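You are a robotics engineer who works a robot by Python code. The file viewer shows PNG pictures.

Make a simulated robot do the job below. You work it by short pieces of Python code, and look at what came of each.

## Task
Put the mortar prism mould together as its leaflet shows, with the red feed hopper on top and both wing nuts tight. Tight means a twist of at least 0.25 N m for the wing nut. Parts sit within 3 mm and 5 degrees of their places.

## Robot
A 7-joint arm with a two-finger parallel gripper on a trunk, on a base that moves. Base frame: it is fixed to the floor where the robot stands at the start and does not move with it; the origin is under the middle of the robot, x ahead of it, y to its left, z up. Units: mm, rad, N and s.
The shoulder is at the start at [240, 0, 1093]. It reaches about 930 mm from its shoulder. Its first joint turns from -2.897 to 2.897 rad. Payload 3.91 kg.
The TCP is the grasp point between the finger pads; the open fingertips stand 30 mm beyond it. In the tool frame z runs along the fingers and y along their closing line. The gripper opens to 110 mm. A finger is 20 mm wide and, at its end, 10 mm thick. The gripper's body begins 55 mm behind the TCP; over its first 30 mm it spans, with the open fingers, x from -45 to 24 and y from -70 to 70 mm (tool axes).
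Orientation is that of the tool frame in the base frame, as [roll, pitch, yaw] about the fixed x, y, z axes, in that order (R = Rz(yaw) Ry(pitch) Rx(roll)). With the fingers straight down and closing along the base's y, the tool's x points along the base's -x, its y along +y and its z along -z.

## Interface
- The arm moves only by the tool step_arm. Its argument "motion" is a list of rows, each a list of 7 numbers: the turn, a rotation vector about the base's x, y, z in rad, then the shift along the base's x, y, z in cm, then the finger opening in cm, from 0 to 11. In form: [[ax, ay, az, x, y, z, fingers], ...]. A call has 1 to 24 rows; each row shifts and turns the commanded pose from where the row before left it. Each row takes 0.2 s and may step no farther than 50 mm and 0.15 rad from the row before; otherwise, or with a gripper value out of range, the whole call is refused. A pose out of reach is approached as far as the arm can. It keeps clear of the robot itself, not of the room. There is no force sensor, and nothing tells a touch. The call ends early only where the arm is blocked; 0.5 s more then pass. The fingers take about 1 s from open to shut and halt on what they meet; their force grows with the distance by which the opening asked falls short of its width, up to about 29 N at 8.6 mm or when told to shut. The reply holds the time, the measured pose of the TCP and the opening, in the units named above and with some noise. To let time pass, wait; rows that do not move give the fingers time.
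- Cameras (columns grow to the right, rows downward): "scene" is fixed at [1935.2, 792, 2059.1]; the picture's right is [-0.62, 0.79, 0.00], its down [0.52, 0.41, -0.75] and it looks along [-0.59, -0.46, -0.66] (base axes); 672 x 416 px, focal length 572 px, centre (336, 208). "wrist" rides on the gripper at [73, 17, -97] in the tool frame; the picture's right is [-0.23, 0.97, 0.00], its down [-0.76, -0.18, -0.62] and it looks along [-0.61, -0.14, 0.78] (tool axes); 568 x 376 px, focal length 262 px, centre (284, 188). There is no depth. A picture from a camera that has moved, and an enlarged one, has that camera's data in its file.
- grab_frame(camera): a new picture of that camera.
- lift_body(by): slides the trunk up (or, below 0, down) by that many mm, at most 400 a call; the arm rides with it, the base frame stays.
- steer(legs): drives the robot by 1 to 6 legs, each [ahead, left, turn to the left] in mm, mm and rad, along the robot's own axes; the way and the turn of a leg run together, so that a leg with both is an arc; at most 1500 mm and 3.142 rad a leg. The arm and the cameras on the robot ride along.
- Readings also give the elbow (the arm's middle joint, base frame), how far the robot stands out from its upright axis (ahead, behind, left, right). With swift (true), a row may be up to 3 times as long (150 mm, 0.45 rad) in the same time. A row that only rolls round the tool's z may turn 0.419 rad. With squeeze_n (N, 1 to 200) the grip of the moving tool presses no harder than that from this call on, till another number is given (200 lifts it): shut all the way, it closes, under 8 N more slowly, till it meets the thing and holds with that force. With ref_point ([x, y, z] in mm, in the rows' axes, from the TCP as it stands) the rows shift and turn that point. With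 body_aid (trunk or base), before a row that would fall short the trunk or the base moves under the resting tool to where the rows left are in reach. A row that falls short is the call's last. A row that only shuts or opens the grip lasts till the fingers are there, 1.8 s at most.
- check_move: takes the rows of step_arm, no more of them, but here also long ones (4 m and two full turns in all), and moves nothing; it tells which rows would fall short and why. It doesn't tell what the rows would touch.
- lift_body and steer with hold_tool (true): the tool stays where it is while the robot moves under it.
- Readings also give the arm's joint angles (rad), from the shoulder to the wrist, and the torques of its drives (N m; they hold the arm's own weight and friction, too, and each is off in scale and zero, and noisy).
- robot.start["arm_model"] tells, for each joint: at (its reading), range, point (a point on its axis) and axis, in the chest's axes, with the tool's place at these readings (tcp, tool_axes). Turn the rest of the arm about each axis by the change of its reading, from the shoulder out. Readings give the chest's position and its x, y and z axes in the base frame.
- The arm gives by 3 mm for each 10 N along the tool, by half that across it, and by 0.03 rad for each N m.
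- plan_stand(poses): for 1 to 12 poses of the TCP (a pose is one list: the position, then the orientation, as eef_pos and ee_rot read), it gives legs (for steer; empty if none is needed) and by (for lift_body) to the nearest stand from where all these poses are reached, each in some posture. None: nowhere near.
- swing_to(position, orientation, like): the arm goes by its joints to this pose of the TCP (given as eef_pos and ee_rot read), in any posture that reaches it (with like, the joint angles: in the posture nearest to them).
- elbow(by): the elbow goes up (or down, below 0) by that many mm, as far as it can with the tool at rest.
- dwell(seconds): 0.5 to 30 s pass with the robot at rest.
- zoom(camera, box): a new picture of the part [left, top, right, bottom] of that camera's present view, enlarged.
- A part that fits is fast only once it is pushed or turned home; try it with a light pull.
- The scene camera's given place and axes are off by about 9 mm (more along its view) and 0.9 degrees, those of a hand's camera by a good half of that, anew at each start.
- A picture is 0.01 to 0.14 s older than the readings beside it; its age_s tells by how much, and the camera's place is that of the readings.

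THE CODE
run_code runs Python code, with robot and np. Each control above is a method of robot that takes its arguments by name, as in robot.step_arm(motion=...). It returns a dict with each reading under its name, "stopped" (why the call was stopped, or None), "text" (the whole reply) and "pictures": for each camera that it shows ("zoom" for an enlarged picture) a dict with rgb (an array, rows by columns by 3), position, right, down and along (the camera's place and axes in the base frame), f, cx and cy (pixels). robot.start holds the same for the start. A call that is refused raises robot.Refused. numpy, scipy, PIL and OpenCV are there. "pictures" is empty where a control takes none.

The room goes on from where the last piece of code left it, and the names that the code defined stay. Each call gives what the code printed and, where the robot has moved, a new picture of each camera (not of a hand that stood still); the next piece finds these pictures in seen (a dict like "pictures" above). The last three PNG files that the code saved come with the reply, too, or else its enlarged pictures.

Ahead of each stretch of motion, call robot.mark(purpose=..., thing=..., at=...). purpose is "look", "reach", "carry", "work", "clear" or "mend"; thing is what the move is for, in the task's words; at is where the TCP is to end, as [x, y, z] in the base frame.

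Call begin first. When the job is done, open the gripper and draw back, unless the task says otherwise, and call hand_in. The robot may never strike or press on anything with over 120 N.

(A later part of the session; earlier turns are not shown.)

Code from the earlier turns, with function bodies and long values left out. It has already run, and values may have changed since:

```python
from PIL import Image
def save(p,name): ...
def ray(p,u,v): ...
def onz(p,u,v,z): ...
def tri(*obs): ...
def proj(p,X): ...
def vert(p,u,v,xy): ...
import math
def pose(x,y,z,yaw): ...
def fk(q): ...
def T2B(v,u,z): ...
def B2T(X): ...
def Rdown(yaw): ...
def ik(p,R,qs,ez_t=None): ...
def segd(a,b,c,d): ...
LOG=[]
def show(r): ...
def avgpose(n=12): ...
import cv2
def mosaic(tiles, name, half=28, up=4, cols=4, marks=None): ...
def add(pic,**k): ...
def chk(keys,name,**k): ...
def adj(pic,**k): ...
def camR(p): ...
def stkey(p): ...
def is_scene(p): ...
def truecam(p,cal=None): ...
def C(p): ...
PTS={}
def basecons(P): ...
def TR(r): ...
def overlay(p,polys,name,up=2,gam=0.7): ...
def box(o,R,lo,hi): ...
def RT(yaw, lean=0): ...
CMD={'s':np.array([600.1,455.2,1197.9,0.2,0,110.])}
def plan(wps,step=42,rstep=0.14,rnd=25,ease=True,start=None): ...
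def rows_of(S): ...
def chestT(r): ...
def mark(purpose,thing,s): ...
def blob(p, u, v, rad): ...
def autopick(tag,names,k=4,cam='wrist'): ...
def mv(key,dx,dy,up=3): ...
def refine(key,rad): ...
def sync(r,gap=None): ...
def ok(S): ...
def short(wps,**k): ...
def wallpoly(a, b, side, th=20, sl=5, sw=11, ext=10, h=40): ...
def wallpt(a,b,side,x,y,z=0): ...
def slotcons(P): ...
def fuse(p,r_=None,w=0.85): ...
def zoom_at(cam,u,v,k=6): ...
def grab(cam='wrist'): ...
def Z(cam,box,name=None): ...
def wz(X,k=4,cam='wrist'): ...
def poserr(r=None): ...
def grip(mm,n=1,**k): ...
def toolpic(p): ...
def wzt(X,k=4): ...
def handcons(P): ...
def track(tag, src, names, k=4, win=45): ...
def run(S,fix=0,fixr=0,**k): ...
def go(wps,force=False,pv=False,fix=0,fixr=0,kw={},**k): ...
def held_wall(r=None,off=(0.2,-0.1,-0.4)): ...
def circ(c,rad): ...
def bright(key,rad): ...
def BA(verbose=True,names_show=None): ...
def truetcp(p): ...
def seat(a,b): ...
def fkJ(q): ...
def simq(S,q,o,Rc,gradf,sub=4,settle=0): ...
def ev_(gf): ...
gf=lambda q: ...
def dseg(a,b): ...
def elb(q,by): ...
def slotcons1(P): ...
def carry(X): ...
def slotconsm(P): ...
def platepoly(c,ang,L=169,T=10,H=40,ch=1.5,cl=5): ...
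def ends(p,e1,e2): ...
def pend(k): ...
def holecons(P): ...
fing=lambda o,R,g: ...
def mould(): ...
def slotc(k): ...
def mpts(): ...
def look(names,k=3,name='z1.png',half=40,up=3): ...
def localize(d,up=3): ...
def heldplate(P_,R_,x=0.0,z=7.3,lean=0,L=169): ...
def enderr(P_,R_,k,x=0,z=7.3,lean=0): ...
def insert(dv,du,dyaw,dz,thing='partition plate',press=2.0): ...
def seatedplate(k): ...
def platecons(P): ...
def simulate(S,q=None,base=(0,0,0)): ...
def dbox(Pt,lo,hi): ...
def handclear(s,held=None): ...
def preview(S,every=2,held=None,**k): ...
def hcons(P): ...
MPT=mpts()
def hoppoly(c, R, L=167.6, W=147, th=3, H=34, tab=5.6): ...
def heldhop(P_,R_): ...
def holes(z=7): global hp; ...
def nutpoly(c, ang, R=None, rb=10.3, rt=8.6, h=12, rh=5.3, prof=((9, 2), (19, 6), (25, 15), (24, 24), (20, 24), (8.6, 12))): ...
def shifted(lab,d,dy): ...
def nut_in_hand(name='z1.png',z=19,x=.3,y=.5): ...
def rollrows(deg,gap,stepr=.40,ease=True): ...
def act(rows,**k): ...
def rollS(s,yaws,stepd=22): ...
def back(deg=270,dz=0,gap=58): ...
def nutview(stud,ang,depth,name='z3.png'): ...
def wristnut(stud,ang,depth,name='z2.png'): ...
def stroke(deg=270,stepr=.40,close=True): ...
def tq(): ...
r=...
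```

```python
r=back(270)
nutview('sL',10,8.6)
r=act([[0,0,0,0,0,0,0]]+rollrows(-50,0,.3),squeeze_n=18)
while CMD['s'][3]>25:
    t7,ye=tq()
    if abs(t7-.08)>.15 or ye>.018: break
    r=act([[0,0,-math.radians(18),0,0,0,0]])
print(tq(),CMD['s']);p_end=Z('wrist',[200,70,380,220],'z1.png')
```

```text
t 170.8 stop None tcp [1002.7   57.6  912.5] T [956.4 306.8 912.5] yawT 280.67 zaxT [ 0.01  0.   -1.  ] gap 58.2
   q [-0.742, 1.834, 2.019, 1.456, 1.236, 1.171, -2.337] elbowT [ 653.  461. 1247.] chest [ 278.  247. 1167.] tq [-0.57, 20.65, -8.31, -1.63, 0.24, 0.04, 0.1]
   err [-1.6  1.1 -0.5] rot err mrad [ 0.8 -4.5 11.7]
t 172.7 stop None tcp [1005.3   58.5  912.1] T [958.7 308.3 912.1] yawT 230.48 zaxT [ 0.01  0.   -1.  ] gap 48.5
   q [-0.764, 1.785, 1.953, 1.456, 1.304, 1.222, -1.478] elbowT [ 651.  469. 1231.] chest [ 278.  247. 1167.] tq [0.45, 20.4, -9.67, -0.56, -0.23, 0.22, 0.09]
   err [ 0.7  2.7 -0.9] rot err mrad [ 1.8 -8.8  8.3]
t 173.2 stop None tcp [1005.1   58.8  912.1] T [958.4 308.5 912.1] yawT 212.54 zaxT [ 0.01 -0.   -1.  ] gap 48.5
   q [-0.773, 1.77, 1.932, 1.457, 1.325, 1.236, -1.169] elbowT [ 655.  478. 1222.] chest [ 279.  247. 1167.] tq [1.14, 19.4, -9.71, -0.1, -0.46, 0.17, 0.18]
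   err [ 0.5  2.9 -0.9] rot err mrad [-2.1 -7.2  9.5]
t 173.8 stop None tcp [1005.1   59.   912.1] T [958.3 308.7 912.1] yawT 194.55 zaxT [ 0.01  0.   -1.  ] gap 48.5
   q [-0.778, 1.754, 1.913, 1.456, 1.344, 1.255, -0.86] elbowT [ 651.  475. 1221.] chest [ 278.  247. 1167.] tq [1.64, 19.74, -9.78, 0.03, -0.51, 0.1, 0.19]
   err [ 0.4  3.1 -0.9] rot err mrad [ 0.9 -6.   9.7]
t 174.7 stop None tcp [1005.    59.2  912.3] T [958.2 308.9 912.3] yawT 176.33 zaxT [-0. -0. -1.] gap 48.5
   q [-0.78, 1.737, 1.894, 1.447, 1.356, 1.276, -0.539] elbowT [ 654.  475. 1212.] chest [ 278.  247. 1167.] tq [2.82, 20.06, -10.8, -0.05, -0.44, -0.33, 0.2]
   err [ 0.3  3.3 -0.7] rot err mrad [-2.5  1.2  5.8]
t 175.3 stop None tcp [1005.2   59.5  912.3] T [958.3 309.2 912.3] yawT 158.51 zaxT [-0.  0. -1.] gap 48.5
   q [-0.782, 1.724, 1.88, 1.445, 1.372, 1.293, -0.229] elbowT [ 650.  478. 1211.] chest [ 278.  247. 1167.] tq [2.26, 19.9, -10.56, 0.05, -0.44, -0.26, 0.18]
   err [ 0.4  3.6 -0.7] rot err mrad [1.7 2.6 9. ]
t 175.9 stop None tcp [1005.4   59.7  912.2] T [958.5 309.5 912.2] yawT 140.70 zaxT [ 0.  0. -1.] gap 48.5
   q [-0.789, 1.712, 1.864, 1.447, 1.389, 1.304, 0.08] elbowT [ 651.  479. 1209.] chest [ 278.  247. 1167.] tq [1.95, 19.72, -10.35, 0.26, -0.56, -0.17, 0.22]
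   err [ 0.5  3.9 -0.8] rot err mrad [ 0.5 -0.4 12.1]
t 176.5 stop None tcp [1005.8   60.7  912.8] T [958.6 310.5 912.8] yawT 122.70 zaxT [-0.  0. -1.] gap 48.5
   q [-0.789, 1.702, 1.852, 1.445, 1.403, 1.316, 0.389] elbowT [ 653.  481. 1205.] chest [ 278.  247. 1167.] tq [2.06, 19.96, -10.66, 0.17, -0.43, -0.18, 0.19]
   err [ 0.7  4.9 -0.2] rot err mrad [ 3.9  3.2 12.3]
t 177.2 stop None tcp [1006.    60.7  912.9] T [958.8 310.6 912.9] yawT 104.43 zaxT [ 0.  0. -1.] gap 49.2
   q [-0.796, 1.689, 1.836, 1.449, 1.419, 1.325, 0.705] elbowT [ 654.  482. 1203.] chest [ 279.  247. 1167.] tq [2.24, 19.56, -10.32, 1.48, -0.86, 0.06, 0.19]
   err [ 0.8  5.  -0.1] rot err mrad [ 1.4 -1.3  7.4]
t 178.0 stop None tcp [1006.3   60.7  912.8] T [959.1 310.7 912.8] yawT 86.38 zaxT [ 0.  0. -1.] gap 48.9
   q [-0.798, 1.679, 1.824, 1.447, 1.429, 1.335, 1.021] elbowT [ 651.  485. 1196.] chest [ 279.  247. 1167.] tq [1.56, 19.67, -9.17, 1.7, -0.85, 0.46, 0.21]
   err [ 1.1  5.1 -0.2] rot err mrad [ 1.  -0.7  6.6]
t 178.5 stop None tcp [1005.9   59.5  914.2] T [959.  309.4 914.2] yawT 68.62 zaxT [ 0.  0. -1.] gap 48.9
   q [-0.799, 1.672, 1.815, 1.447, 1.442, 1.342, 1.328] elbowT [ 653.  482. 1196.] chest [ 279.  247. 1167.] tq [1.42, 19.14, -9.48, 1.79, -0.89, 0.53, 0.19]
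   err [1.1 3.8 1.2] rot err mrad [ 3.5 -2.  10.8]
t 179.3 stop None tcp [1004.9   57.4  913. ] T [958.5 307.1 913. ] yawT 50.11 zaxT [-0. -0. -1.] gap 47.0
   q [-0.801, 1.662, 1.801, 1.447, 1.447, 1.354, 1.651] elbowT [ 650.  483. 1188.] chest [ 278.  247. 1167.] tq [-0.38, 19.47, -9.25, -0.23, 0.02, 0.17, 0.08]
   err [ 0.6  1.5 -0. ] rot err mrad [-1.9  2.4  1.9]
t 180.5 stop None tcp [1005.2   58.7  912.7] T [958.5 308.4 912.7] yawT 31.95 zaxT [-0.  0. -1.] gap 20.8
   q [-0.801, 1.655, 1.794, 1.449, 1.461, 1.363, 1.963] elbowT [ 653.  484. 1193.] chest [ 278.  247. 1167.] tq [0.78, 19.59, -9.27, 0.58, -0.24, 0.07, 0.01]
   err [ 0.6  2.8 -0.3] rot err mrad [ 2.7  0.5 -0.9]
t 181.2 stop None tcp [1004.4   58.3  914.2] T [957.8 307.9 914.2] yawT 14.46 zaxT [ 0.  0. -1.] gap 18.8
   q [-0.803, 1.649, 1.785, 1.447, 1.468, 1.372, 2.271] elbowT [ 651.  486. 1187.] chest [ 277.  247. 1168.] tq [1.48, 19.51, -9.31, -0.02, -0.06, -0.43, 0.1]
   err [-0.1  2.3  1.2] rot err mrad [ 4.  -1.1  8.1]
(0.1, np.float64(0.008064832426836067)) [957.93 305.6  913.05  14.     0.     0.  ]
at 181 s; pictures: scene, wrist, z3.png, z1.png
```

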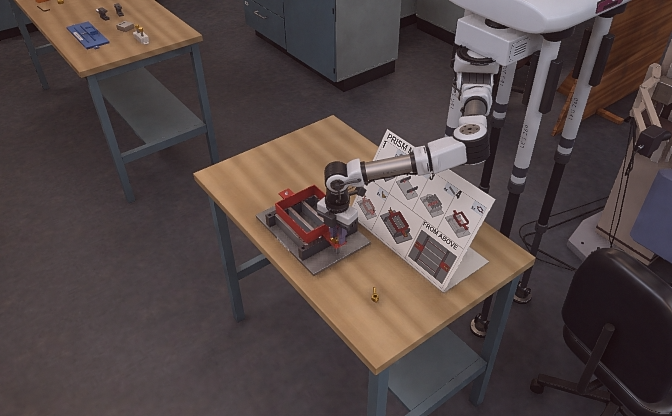

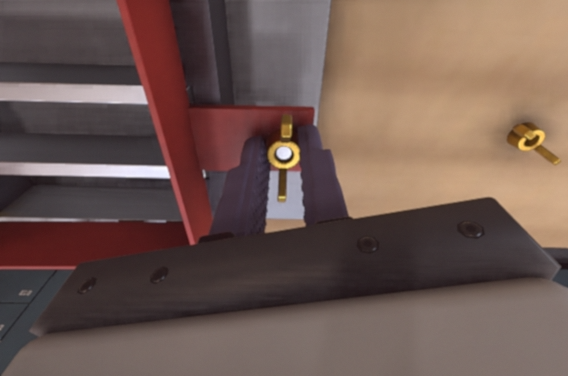

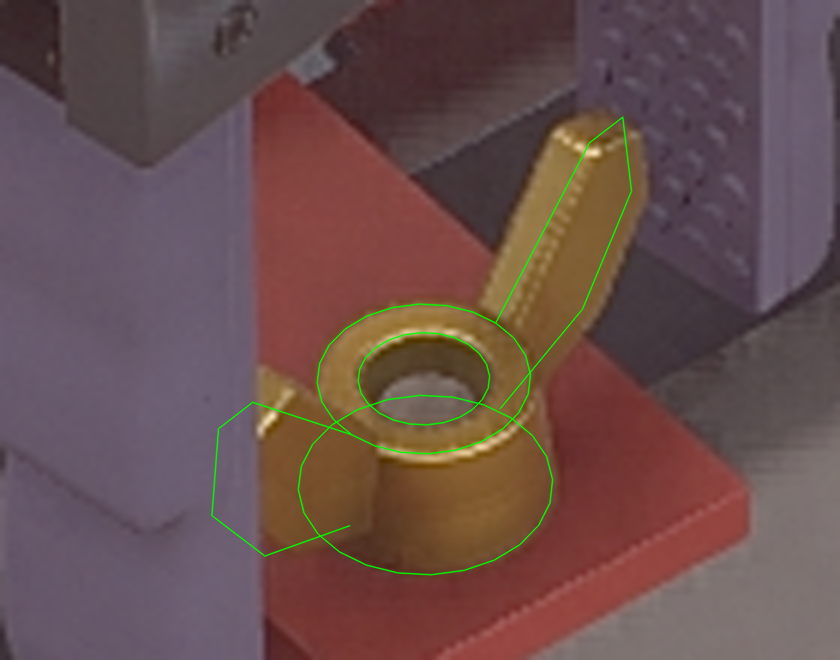

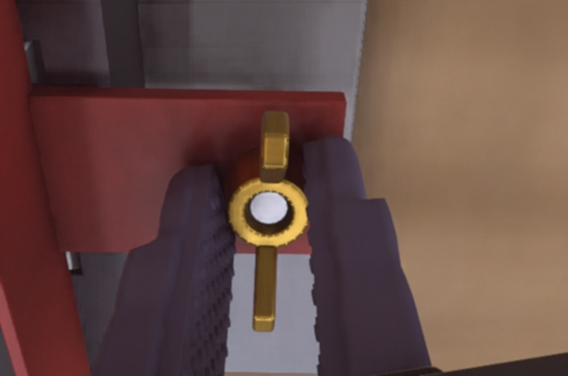

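```python
r=back(178-14)
nutview('sL',-2,9.2);wristnut('sL',-2,9.2);
```

```text
t 184.1 stop None tcp [1004.9   57.7  912.4] T [958.5 307.4 912.4] yawT 178.51 zaxT [-0.  0. -1.] gap 57.8
   q [-0.777, 1.74, 1.895, 1.447, 1.353, 1.276, -0.579] elbowT [ 656.  474. 1214.] chest [ 278.  247. 1168.] tq [-0.17, 19.82, -8.81, -1.29, 0.1, 0.21, 0.05]
   err [ 0.5  1.8 -0.6] rot err mrad [0.6 1.  8.9]
at 184 s; pictures: scene, wrist, z3.png, z2.png
```

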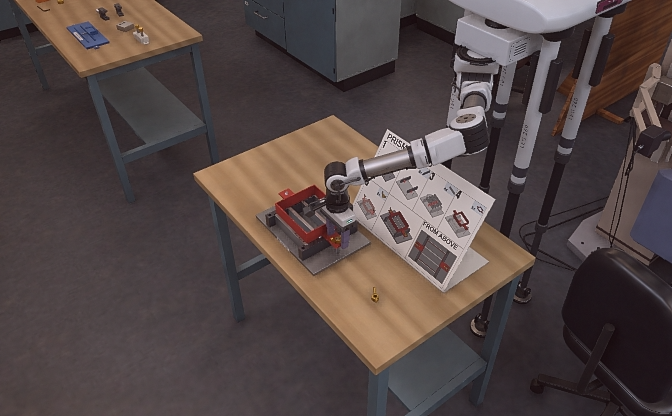

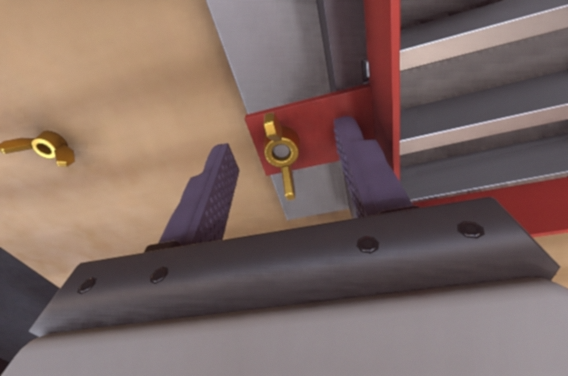

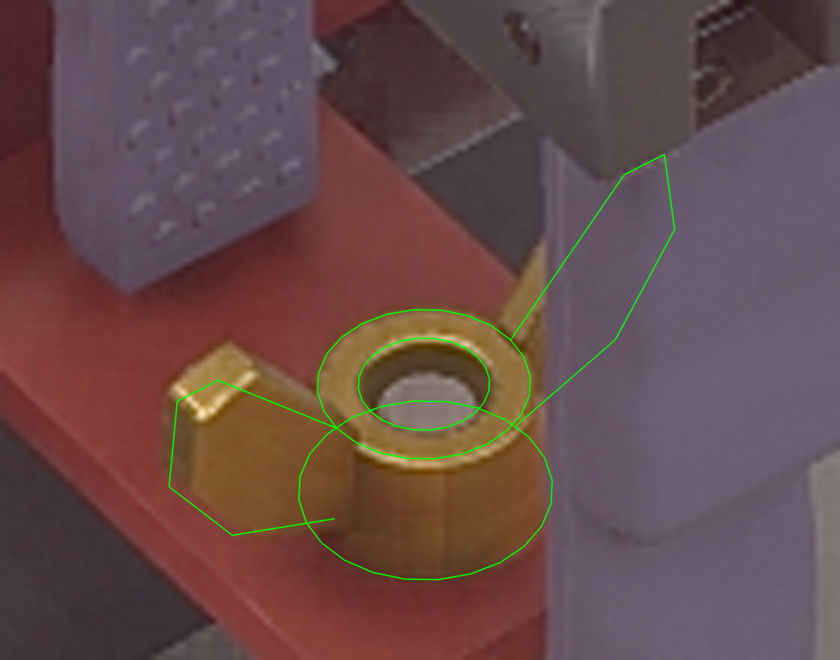

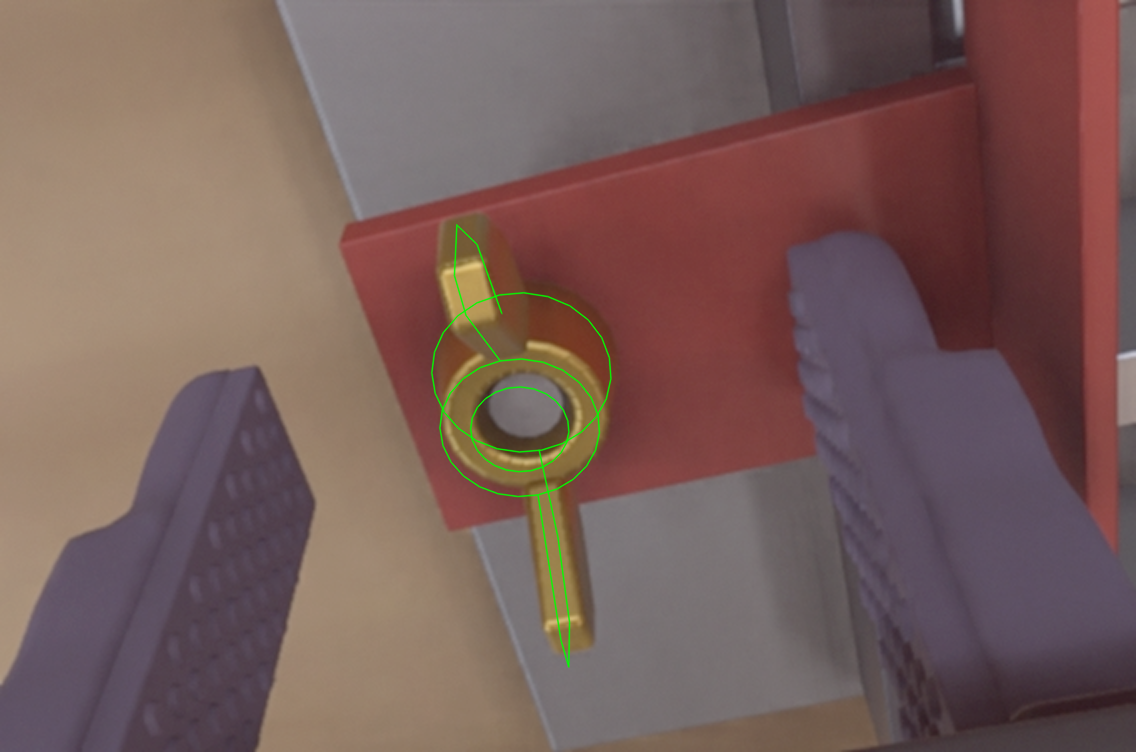

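```python
def wingang():
    p=Z('wrist',[225,95,345,215]);im=np.asarray(p['rgb']).astype('uint8');h=cv2.cvtColor(im,cv2.COLOR_RGB2HSV)
    m=((h[...,0]>=12)&(h[...,0]<=30)&(h[...,1]>150)&(h[...,2]>45)).astype('uint8');m=cv2.morphologyEx(m,cv2.MORPH_CLOSE,np.ones((5,5)))
    n,lab,st,_=cv2.connectedComponentsWithStats(m);ys,xs=np.nonzero(np.isin(lab,[i for i in range(1,n) if st[i,4]>150]));c=C(toolpic(p))
    D=c['along']+np.outer((xs+.5-c['cx'])/c['f'],c['right'])+np.outer((ys+.5-c['cy'])/c['f'],c['down']);X=c['position']+D*((13-c['position'][2])/D[:,2])[:,None]
    w,V=np.linalg.eigh(np.cov(X[:,:2].T));a=math.degrees(math.atan(V[1,1]/V[0,1]));return -a,p
r=act([[0,0,0,0,0,0,0]],squeeze_n=200);a0,p=wingang();print('wing',a0);tiles=[p]
for i in range(3):
    r=act([[0,0,-math.radians(6),0,0,0,0]]*2);a,p=wingang();tiles.append(p);print('   wing lag',round(a-a0,1),'tq',tq())
    if r['joint torques'][6]>.55 or a-a0>8: break
Image.fromarray(np.hstack([np.asarray(t['rgb'])[:,100:470] for t in tiles]).astype('uint8')).save('z1.png')
```

```text
t 185.0 stop None tcp [1004.8   59.3  912.6] T [958.  308.9 912.6] yawT 178.45 zaxT [-0.  0. -1.] gap 18.7
   q [-0.777, 1.74, 1.897, 1.445, 1.354, 1.278, -0.576] elbowT [ 656.  474. 1214.] chest [ 278.  247. 1168.] tq [0.79, 19.55, -9.17, -0.24, -0.35, -0.19, 0.1]
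   err [ 0.   3.3 -0.4] rot err mrad [2.6 0.9 7.9]
wing -0.5167921970230188
t 185.8 stop None tcp [1004.9   59.4  912.7] T [958.  309.  912.7] yawT 166.76 zaxT [-0. -0. -1.] gap 18.7
   q [-0.78, 1.73, 1.885, 1.443, 1.363, 1.288, -0.372] elbowT [ 653.  477. 1211.] chest [ 278.  247. 1168.] tq [2.1, 19.25, -9.65, -0.02, -0.23, -0.42, 0.16]
   err [ 0.1  3.4 -0.3] rot err mrad [-1.3  1.3 13.3]
   wing lag 1.2 tq (0.16, np.float64(0.013346887672721788))
t 186.5 stop None tcp [1006.4   57.8  913.4] T [959.9 307.9 913.4] yawT 154.85 zaxT [-0. -0. -1.] gap 18.4
   q [-0.782, 1.723, 1.873, 1.442, 1.374, 1.297, -0.164] elbowT [ 656.  476. 1212.] chest [ 278.  247. 1168.] tq [1.93, 19.45, -9.28, 0.07, -0.26, -0.26, 0.19]
   err [2.  2.3 0.4] rot err mrad [-1.9  4.3 14.8]
   wing lag 12.9 tq (0.19, np.float64(0.014790967506198982))
at 186 s; pictures: scene, wrist, z1.png
```

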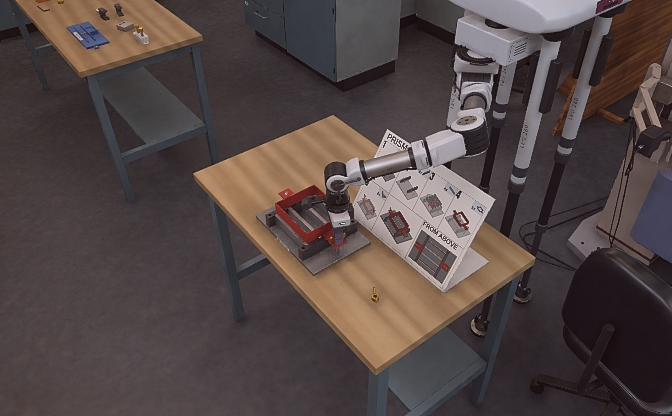

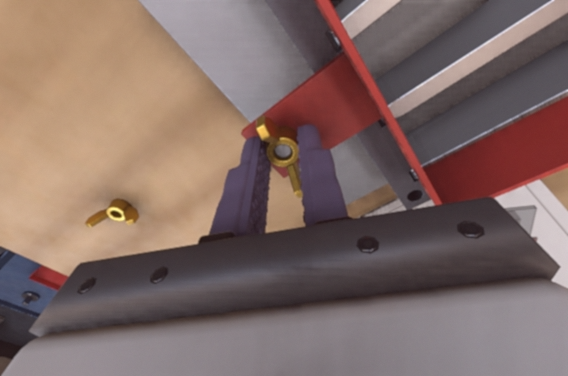

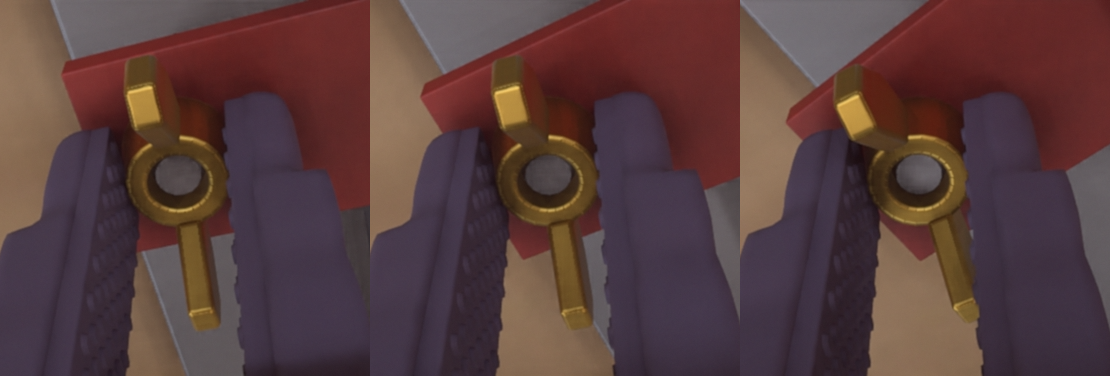

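```python
tiles=[]
for d in (16,5,5,4,4,4):
    r=act([[0,0,-math.radians(d/2),0,0,0,0]]*2 if d>8 else [[0,0,-math.radians(d),0,0,0,0]]);a,p=wingang();tiles.append(p);print('   wing lag',round(a-a0,1),'tq',tq(),'gap',r['finger_gap'])
    if r['joint torques'][6]>.55 or r['finger_gap']>20.5 or r['stopped']: break
Image.fromarray(np.hstack([np.asarray(t['rgb'])[:,100:470] for t in tiles[-3:]]).astype('uint8')).save('z1.png')
```

```text
t 187.3 stop None tcp [1006.5   57.6  913.8] T [960.  307.7 913.8] yawT 138.58 zaxT [ 0.  0. -1.] gap 17.9
   q [-0.789, 1.712, 1.859, 1.449, 1.391, 1.302, 0.113] elbowT [ 654.  480. 1209.] chest [ 278.  247. 1168.] tq [0.78, 18.58, -8.03, 0.61, -0.36, 0.01, 0.19]
   err [2.1 2.1 0.8] rot err mrad [ 2.7 -2.4 10. ]
   wing lag 24.5 tq (0.19, np.float64(0.010038275040432336)) gap 17.9
t 187.8 stop None tcp [1006.    59.   914.5] T [959.2 308.9 914.5] yawT 133.59 zaxT [ 0.01  0.   -1.  ] gap 17.8
   q [-0.791, 1.71, 1.855, 1.45, 1.396, 1.306, 0.199] elbowT [ 653.  476. 1207.] chest [ 277.  247. 1168.] tq [0.43, 18.57, -7.93, 0.69, -0.32, 0.04, 0.16]
   err [1.3 3.3 1.5] rot err mrad [ 0.3 -4.7 10.3]
   wing lag 32.0 tq (0.16, np.float64(0.010310118605364817)) gap 17.8
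t 188.3 stop None tcp [1005.9   59.1  914.7] T [959.1 309.  914.7] yawT 128.49 zaxT [ 0.01  0.   -1.  ] gap 17.9
   q [-0.792, 1.707, 1.85, 1.45, 1.4, 1.307, 0.288] elbowT [ 653.  480. 1206.] chest [ 277.  247. 1168.] tq [0.44, 18.39, -7.84, 0.62, -0.45, 0.22, 0.22]
   err [1.2 3.4 1.7] rot err mrad [ 0.5 -5.5  8.6]
   wing lag 40.7 tq (0.22, np.float64(0.008578078523343939)) gap 17.9
t 188.8 stop None tcp [1006.1   59.1  914.8] T [959.3 309.1 914.8] yawT 125.45 zaxT [-0.  0. -1.] gap 18.3
   q [-0.789, 1.705, 1.848, 1.443, 1.398, 1.318, 0.344] elbowT [ 653.  477. 1206.] chest [ 277.  247. 1168.] tq [1.7, 17.05, -7.14, 1.36, -0.1, 0.17, 0.76]
   err [1.3 3.5 1.8] rot err mrad [ 0.7  2.4 25.4]
   wing lag 47.4 tq (0.76, np.float64(0.025385959942942796)) gap 18.3
at 189 s; pictures: scene, wrist, z1.png
```

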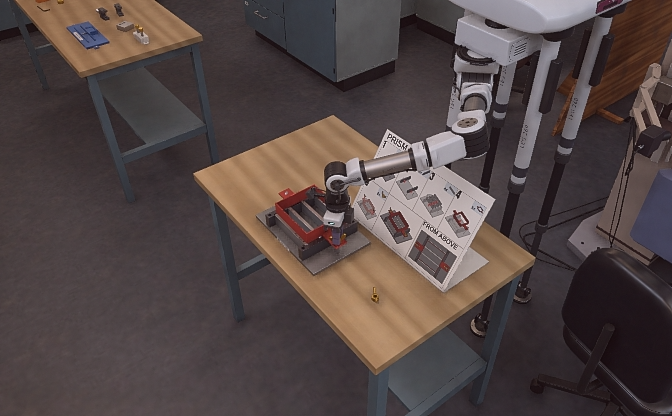

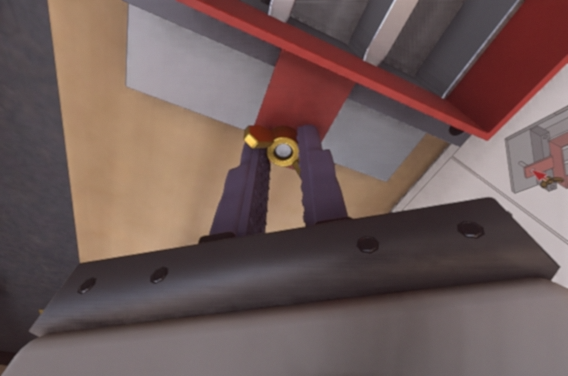

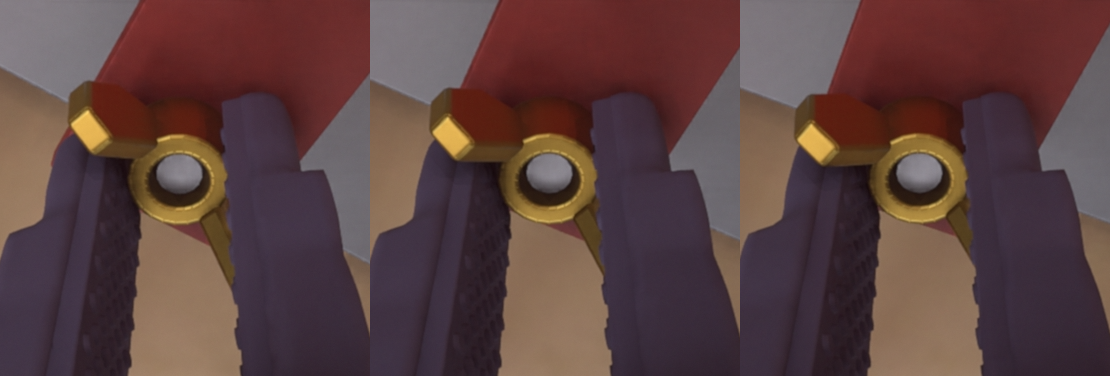

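```python
import inspect
print(CMD['s'])
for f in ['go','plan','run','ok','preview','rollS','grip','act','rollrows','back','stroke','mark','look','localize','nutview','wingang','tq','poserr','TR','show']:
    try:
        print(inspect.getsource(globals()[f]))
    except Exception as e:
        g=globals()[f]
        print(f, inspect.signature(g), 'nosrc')
print({k:np.round(B2T(v),1) for k,v in PTS.items()})
print(list(MPT.keys()))
```

```text
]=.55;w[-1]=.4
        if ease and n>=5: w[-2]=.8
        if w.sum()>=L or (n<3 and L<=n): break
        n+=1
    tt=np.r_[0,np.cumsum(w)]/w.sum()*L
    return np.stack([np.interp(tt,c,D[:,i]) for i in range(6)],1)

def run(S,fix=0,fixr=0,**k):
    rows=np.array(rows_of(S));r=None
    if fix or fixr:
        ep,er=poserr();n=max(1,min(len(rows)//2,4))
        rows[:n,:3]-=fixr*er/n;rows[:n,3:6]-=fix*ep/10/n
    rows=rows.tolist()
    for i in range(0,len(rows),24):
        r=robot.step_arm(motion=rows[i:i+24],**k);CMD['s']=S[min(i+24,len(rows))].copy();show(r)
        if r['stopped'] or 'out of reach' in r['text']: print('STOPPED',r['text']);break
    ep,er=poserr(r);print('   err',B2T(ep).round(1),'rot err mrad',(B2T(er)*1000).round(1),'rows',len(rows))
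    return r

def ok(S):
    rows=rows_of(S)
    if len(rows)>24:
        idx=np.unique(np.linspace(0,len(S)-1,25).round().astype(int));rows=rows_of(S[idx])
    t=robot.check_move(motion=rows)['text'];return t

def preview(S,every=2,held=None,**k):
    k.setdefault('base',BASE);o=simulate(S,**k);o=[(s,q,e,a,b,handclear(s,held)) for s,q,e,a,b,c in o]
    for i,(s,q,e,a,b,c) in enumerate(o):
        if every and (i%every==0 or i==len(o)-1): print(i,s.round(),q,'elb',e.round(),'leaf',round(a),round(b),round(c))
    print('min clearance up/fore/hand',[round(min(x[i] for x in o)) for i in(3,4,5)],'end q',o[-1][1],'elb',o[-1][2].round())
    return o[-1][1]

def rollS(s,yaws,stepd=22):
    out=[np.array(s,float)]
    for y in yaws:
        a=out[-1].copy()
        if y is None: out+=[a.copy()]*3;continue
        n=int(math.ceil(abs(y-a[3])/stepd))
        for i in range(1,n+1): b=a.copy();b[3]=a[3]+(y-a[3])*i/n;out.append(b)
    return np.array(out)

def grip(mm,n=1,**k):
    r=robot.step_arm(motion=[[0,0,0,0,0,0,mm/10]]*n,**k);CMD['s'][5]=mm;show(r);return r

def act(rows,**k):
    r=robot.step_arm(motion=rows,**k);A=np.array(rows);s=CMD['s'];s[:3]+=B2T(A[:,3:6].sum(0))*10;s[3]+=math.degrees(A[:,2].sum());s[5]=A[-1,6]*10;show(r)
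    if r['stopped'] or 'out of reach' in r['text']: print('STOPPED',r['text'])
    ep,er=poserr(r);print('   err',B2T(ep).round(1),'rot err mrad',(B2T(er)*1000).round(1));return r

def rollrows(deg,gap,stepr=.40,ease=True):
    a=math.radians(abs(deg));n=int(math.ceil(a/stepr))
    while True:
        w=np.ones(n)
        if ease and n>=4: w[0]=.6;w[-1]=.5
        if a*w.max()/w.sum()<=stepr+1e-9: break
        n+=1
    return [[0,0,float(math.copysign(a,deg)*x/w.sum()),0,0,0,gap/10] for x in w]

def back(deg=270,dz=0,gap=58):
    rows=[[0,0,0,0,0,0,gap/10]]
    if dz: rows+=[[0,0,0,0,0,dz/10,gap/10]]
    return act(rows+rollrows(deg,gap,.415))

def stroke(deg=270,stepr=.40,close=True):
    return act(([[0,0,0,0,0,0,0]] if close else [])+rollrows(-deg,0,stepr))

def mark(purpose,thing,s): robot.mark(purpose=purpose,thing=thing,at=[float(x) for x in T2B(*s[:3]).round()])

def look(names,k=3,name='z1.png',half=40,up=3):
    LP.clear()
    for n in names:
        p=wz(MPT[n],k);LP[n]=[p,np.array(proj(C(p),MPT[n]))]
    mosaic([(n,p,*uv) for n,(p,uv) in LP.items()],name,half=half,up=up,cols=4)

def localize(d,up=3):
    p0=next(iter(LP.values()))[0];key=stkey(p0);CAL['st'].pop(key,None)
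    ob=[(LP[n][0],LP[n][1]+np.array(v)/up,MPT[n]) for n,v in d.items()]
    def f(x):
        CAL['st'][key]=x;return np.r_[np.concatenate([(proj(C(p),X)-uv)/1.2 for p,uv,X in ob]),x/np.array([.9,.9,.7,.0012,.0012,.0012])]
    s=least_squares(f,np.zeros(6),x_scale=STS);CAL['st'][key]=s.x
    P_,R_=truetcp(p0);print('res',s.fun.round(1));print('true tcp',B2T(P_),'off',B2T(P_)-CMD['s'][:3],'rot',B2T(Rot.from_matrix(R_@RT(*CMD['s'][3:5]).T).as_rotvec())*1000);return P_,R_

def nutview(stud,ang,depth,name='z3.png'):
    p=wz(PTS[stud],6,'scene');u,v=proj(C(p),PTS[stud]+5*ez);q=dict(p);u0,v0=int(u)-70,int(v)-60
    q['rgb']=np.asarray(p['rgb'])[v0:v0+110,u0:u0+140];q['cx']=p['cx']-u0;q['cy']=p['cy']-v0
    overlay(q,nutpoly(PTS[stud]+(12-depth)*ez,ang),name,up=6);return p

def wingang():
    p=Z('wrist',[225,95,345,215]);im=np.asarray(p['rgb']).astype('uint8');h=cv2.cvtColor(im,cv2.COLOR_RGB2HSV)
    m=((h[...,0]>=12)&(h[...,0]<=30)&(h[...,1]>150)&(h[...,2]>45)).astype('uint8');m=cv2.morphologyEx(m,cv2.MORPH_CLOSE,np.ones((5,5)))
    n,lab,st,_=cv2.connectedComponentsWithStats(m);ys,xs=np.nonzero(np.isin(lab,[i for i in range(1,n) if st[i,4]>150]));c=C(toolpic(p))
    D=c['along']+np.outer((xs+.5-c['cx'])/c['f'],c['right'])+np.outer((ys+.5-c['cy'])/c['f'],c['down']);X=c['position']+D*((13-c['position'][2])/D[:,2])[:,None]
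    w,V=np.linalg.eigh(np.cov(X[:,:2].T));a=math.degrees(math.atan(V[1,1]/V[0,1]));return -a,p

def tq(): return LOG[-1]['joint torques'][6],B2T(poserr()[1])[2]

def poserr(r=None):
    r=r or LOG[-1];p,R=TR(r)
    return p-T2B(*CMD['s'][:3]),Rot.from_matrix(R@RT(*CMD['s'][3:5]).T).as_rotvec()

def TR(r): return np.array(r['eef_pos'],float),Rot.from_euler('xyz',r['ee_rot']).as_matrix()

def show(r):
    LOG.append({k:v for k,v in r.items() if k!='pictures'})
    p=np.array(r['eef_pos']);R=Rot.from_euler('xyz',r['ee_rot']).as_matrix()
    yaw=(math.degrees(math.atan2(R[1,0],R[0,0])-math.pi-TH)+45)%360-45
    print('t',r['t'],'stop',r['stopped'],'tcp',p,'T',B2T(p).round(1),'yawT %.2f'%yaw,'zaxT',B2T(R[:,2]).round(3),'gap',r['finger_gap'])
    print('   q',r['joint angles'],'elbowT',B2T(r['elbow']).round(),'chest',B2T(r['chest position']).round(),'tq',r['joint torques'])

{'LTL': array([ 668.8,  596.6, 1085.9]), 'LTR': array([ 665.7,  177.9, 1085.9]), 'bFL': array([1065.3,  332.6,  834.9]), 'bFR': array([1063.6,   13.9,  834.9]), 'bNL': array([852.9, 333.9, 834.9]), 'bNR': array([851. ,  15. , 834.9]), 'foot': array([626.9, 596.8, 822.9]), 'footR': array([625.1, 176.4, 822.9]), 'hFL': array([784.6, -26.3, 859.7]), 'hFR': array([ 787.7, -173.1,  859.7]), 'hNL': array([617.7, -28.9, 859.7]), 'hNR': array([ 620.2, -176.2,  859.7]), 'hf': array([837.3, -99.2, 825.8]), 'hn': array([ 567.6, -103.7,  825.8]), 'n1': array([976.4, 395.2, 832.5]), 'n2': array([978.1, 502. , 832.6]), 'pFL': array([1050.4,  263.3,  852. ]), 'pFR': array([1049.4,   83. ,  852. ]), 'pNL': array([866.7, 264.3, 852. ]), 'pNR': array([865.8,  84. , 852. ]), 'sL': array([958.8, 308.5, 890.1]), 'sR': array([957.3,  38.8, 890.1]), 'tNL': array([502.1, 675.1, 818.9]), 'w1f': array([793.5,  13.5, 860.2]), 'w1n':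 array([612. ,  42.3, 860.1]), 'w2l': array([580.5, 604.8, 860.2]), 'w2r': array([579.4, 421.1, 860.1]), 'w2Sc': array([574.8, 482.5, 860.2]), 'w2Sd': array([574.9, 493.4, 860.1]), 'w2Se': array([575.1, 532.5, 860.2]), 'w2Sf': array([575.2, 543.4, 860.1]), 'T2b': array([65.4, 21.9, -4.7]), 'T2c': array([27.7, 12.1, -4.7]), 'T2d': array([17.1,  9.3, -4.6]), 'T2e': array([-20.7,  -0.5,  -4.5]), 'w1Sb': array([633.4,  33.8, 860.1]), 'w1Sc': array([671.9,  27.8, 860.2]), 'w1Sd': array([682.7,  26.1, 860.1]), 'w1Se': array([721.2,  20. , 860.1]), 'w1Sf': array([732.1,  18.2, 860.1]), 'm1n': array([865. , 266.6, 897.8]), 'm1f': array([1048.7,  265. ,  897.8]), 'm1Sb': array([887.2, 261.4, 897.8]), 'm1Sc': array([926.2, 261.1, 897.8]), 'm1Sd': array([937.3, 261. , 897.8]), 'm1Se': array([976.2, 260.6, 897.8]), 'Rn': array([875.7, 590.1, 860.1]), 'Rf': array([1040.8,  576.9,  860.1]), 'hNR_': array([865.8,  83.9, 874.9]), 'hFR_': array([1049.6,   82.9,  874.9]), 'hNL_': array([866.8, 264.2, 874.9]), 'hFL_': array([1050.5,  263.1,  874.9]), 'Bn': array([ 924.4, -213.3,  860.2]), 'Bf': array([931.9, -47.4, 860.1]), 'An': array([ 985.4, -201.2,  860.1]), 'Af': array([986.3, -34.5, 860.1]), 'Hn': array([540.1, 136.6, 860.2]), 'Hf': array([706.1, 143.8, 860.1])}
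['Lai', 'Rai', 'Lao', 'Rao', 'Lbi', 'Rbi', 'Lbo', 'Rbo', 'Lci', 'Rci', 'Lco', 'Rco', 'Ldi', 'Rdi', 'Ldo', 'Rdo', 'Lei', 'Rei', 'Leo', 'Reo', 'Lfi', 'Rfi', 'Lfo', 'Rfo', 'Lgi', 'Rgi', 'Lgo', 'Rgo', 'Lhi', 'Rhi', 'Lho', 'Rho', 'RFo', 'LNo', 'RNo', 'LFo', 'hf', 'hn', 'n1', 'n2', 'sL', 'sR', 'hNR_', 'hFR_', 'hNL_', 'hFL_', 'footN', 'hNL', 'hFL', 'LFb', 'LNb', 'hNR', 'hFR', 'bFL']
at 189 s; pictures: none, as the robot has not moved
```

```python
from PIL import Image
a=robot.grab_frame(camera='scene')['pictures']['scene'];b=robot.grab_frame(camera='wrist')['pictures']['wrist']
Image.fromarray(np.asarray(a['rgb']).astype('uint8')).resize((1344,832),Image.LANCZOS).save('z1.png')
Image.fromarray(np.asarray(b['rgb']).astype('uint8')).resize((1136,752),Image.LANCZOS).save('z2.png')
p=wz(T2B(958,200,870),3,'scene');Image.fromarray(np.asarray(p['rgb']).astype('uint8')).resize((1344,832),Image.LANCZOS).save('z3.png')
```

```text
at 189 s; pictures: z1.png, z2.png, z3.png
```

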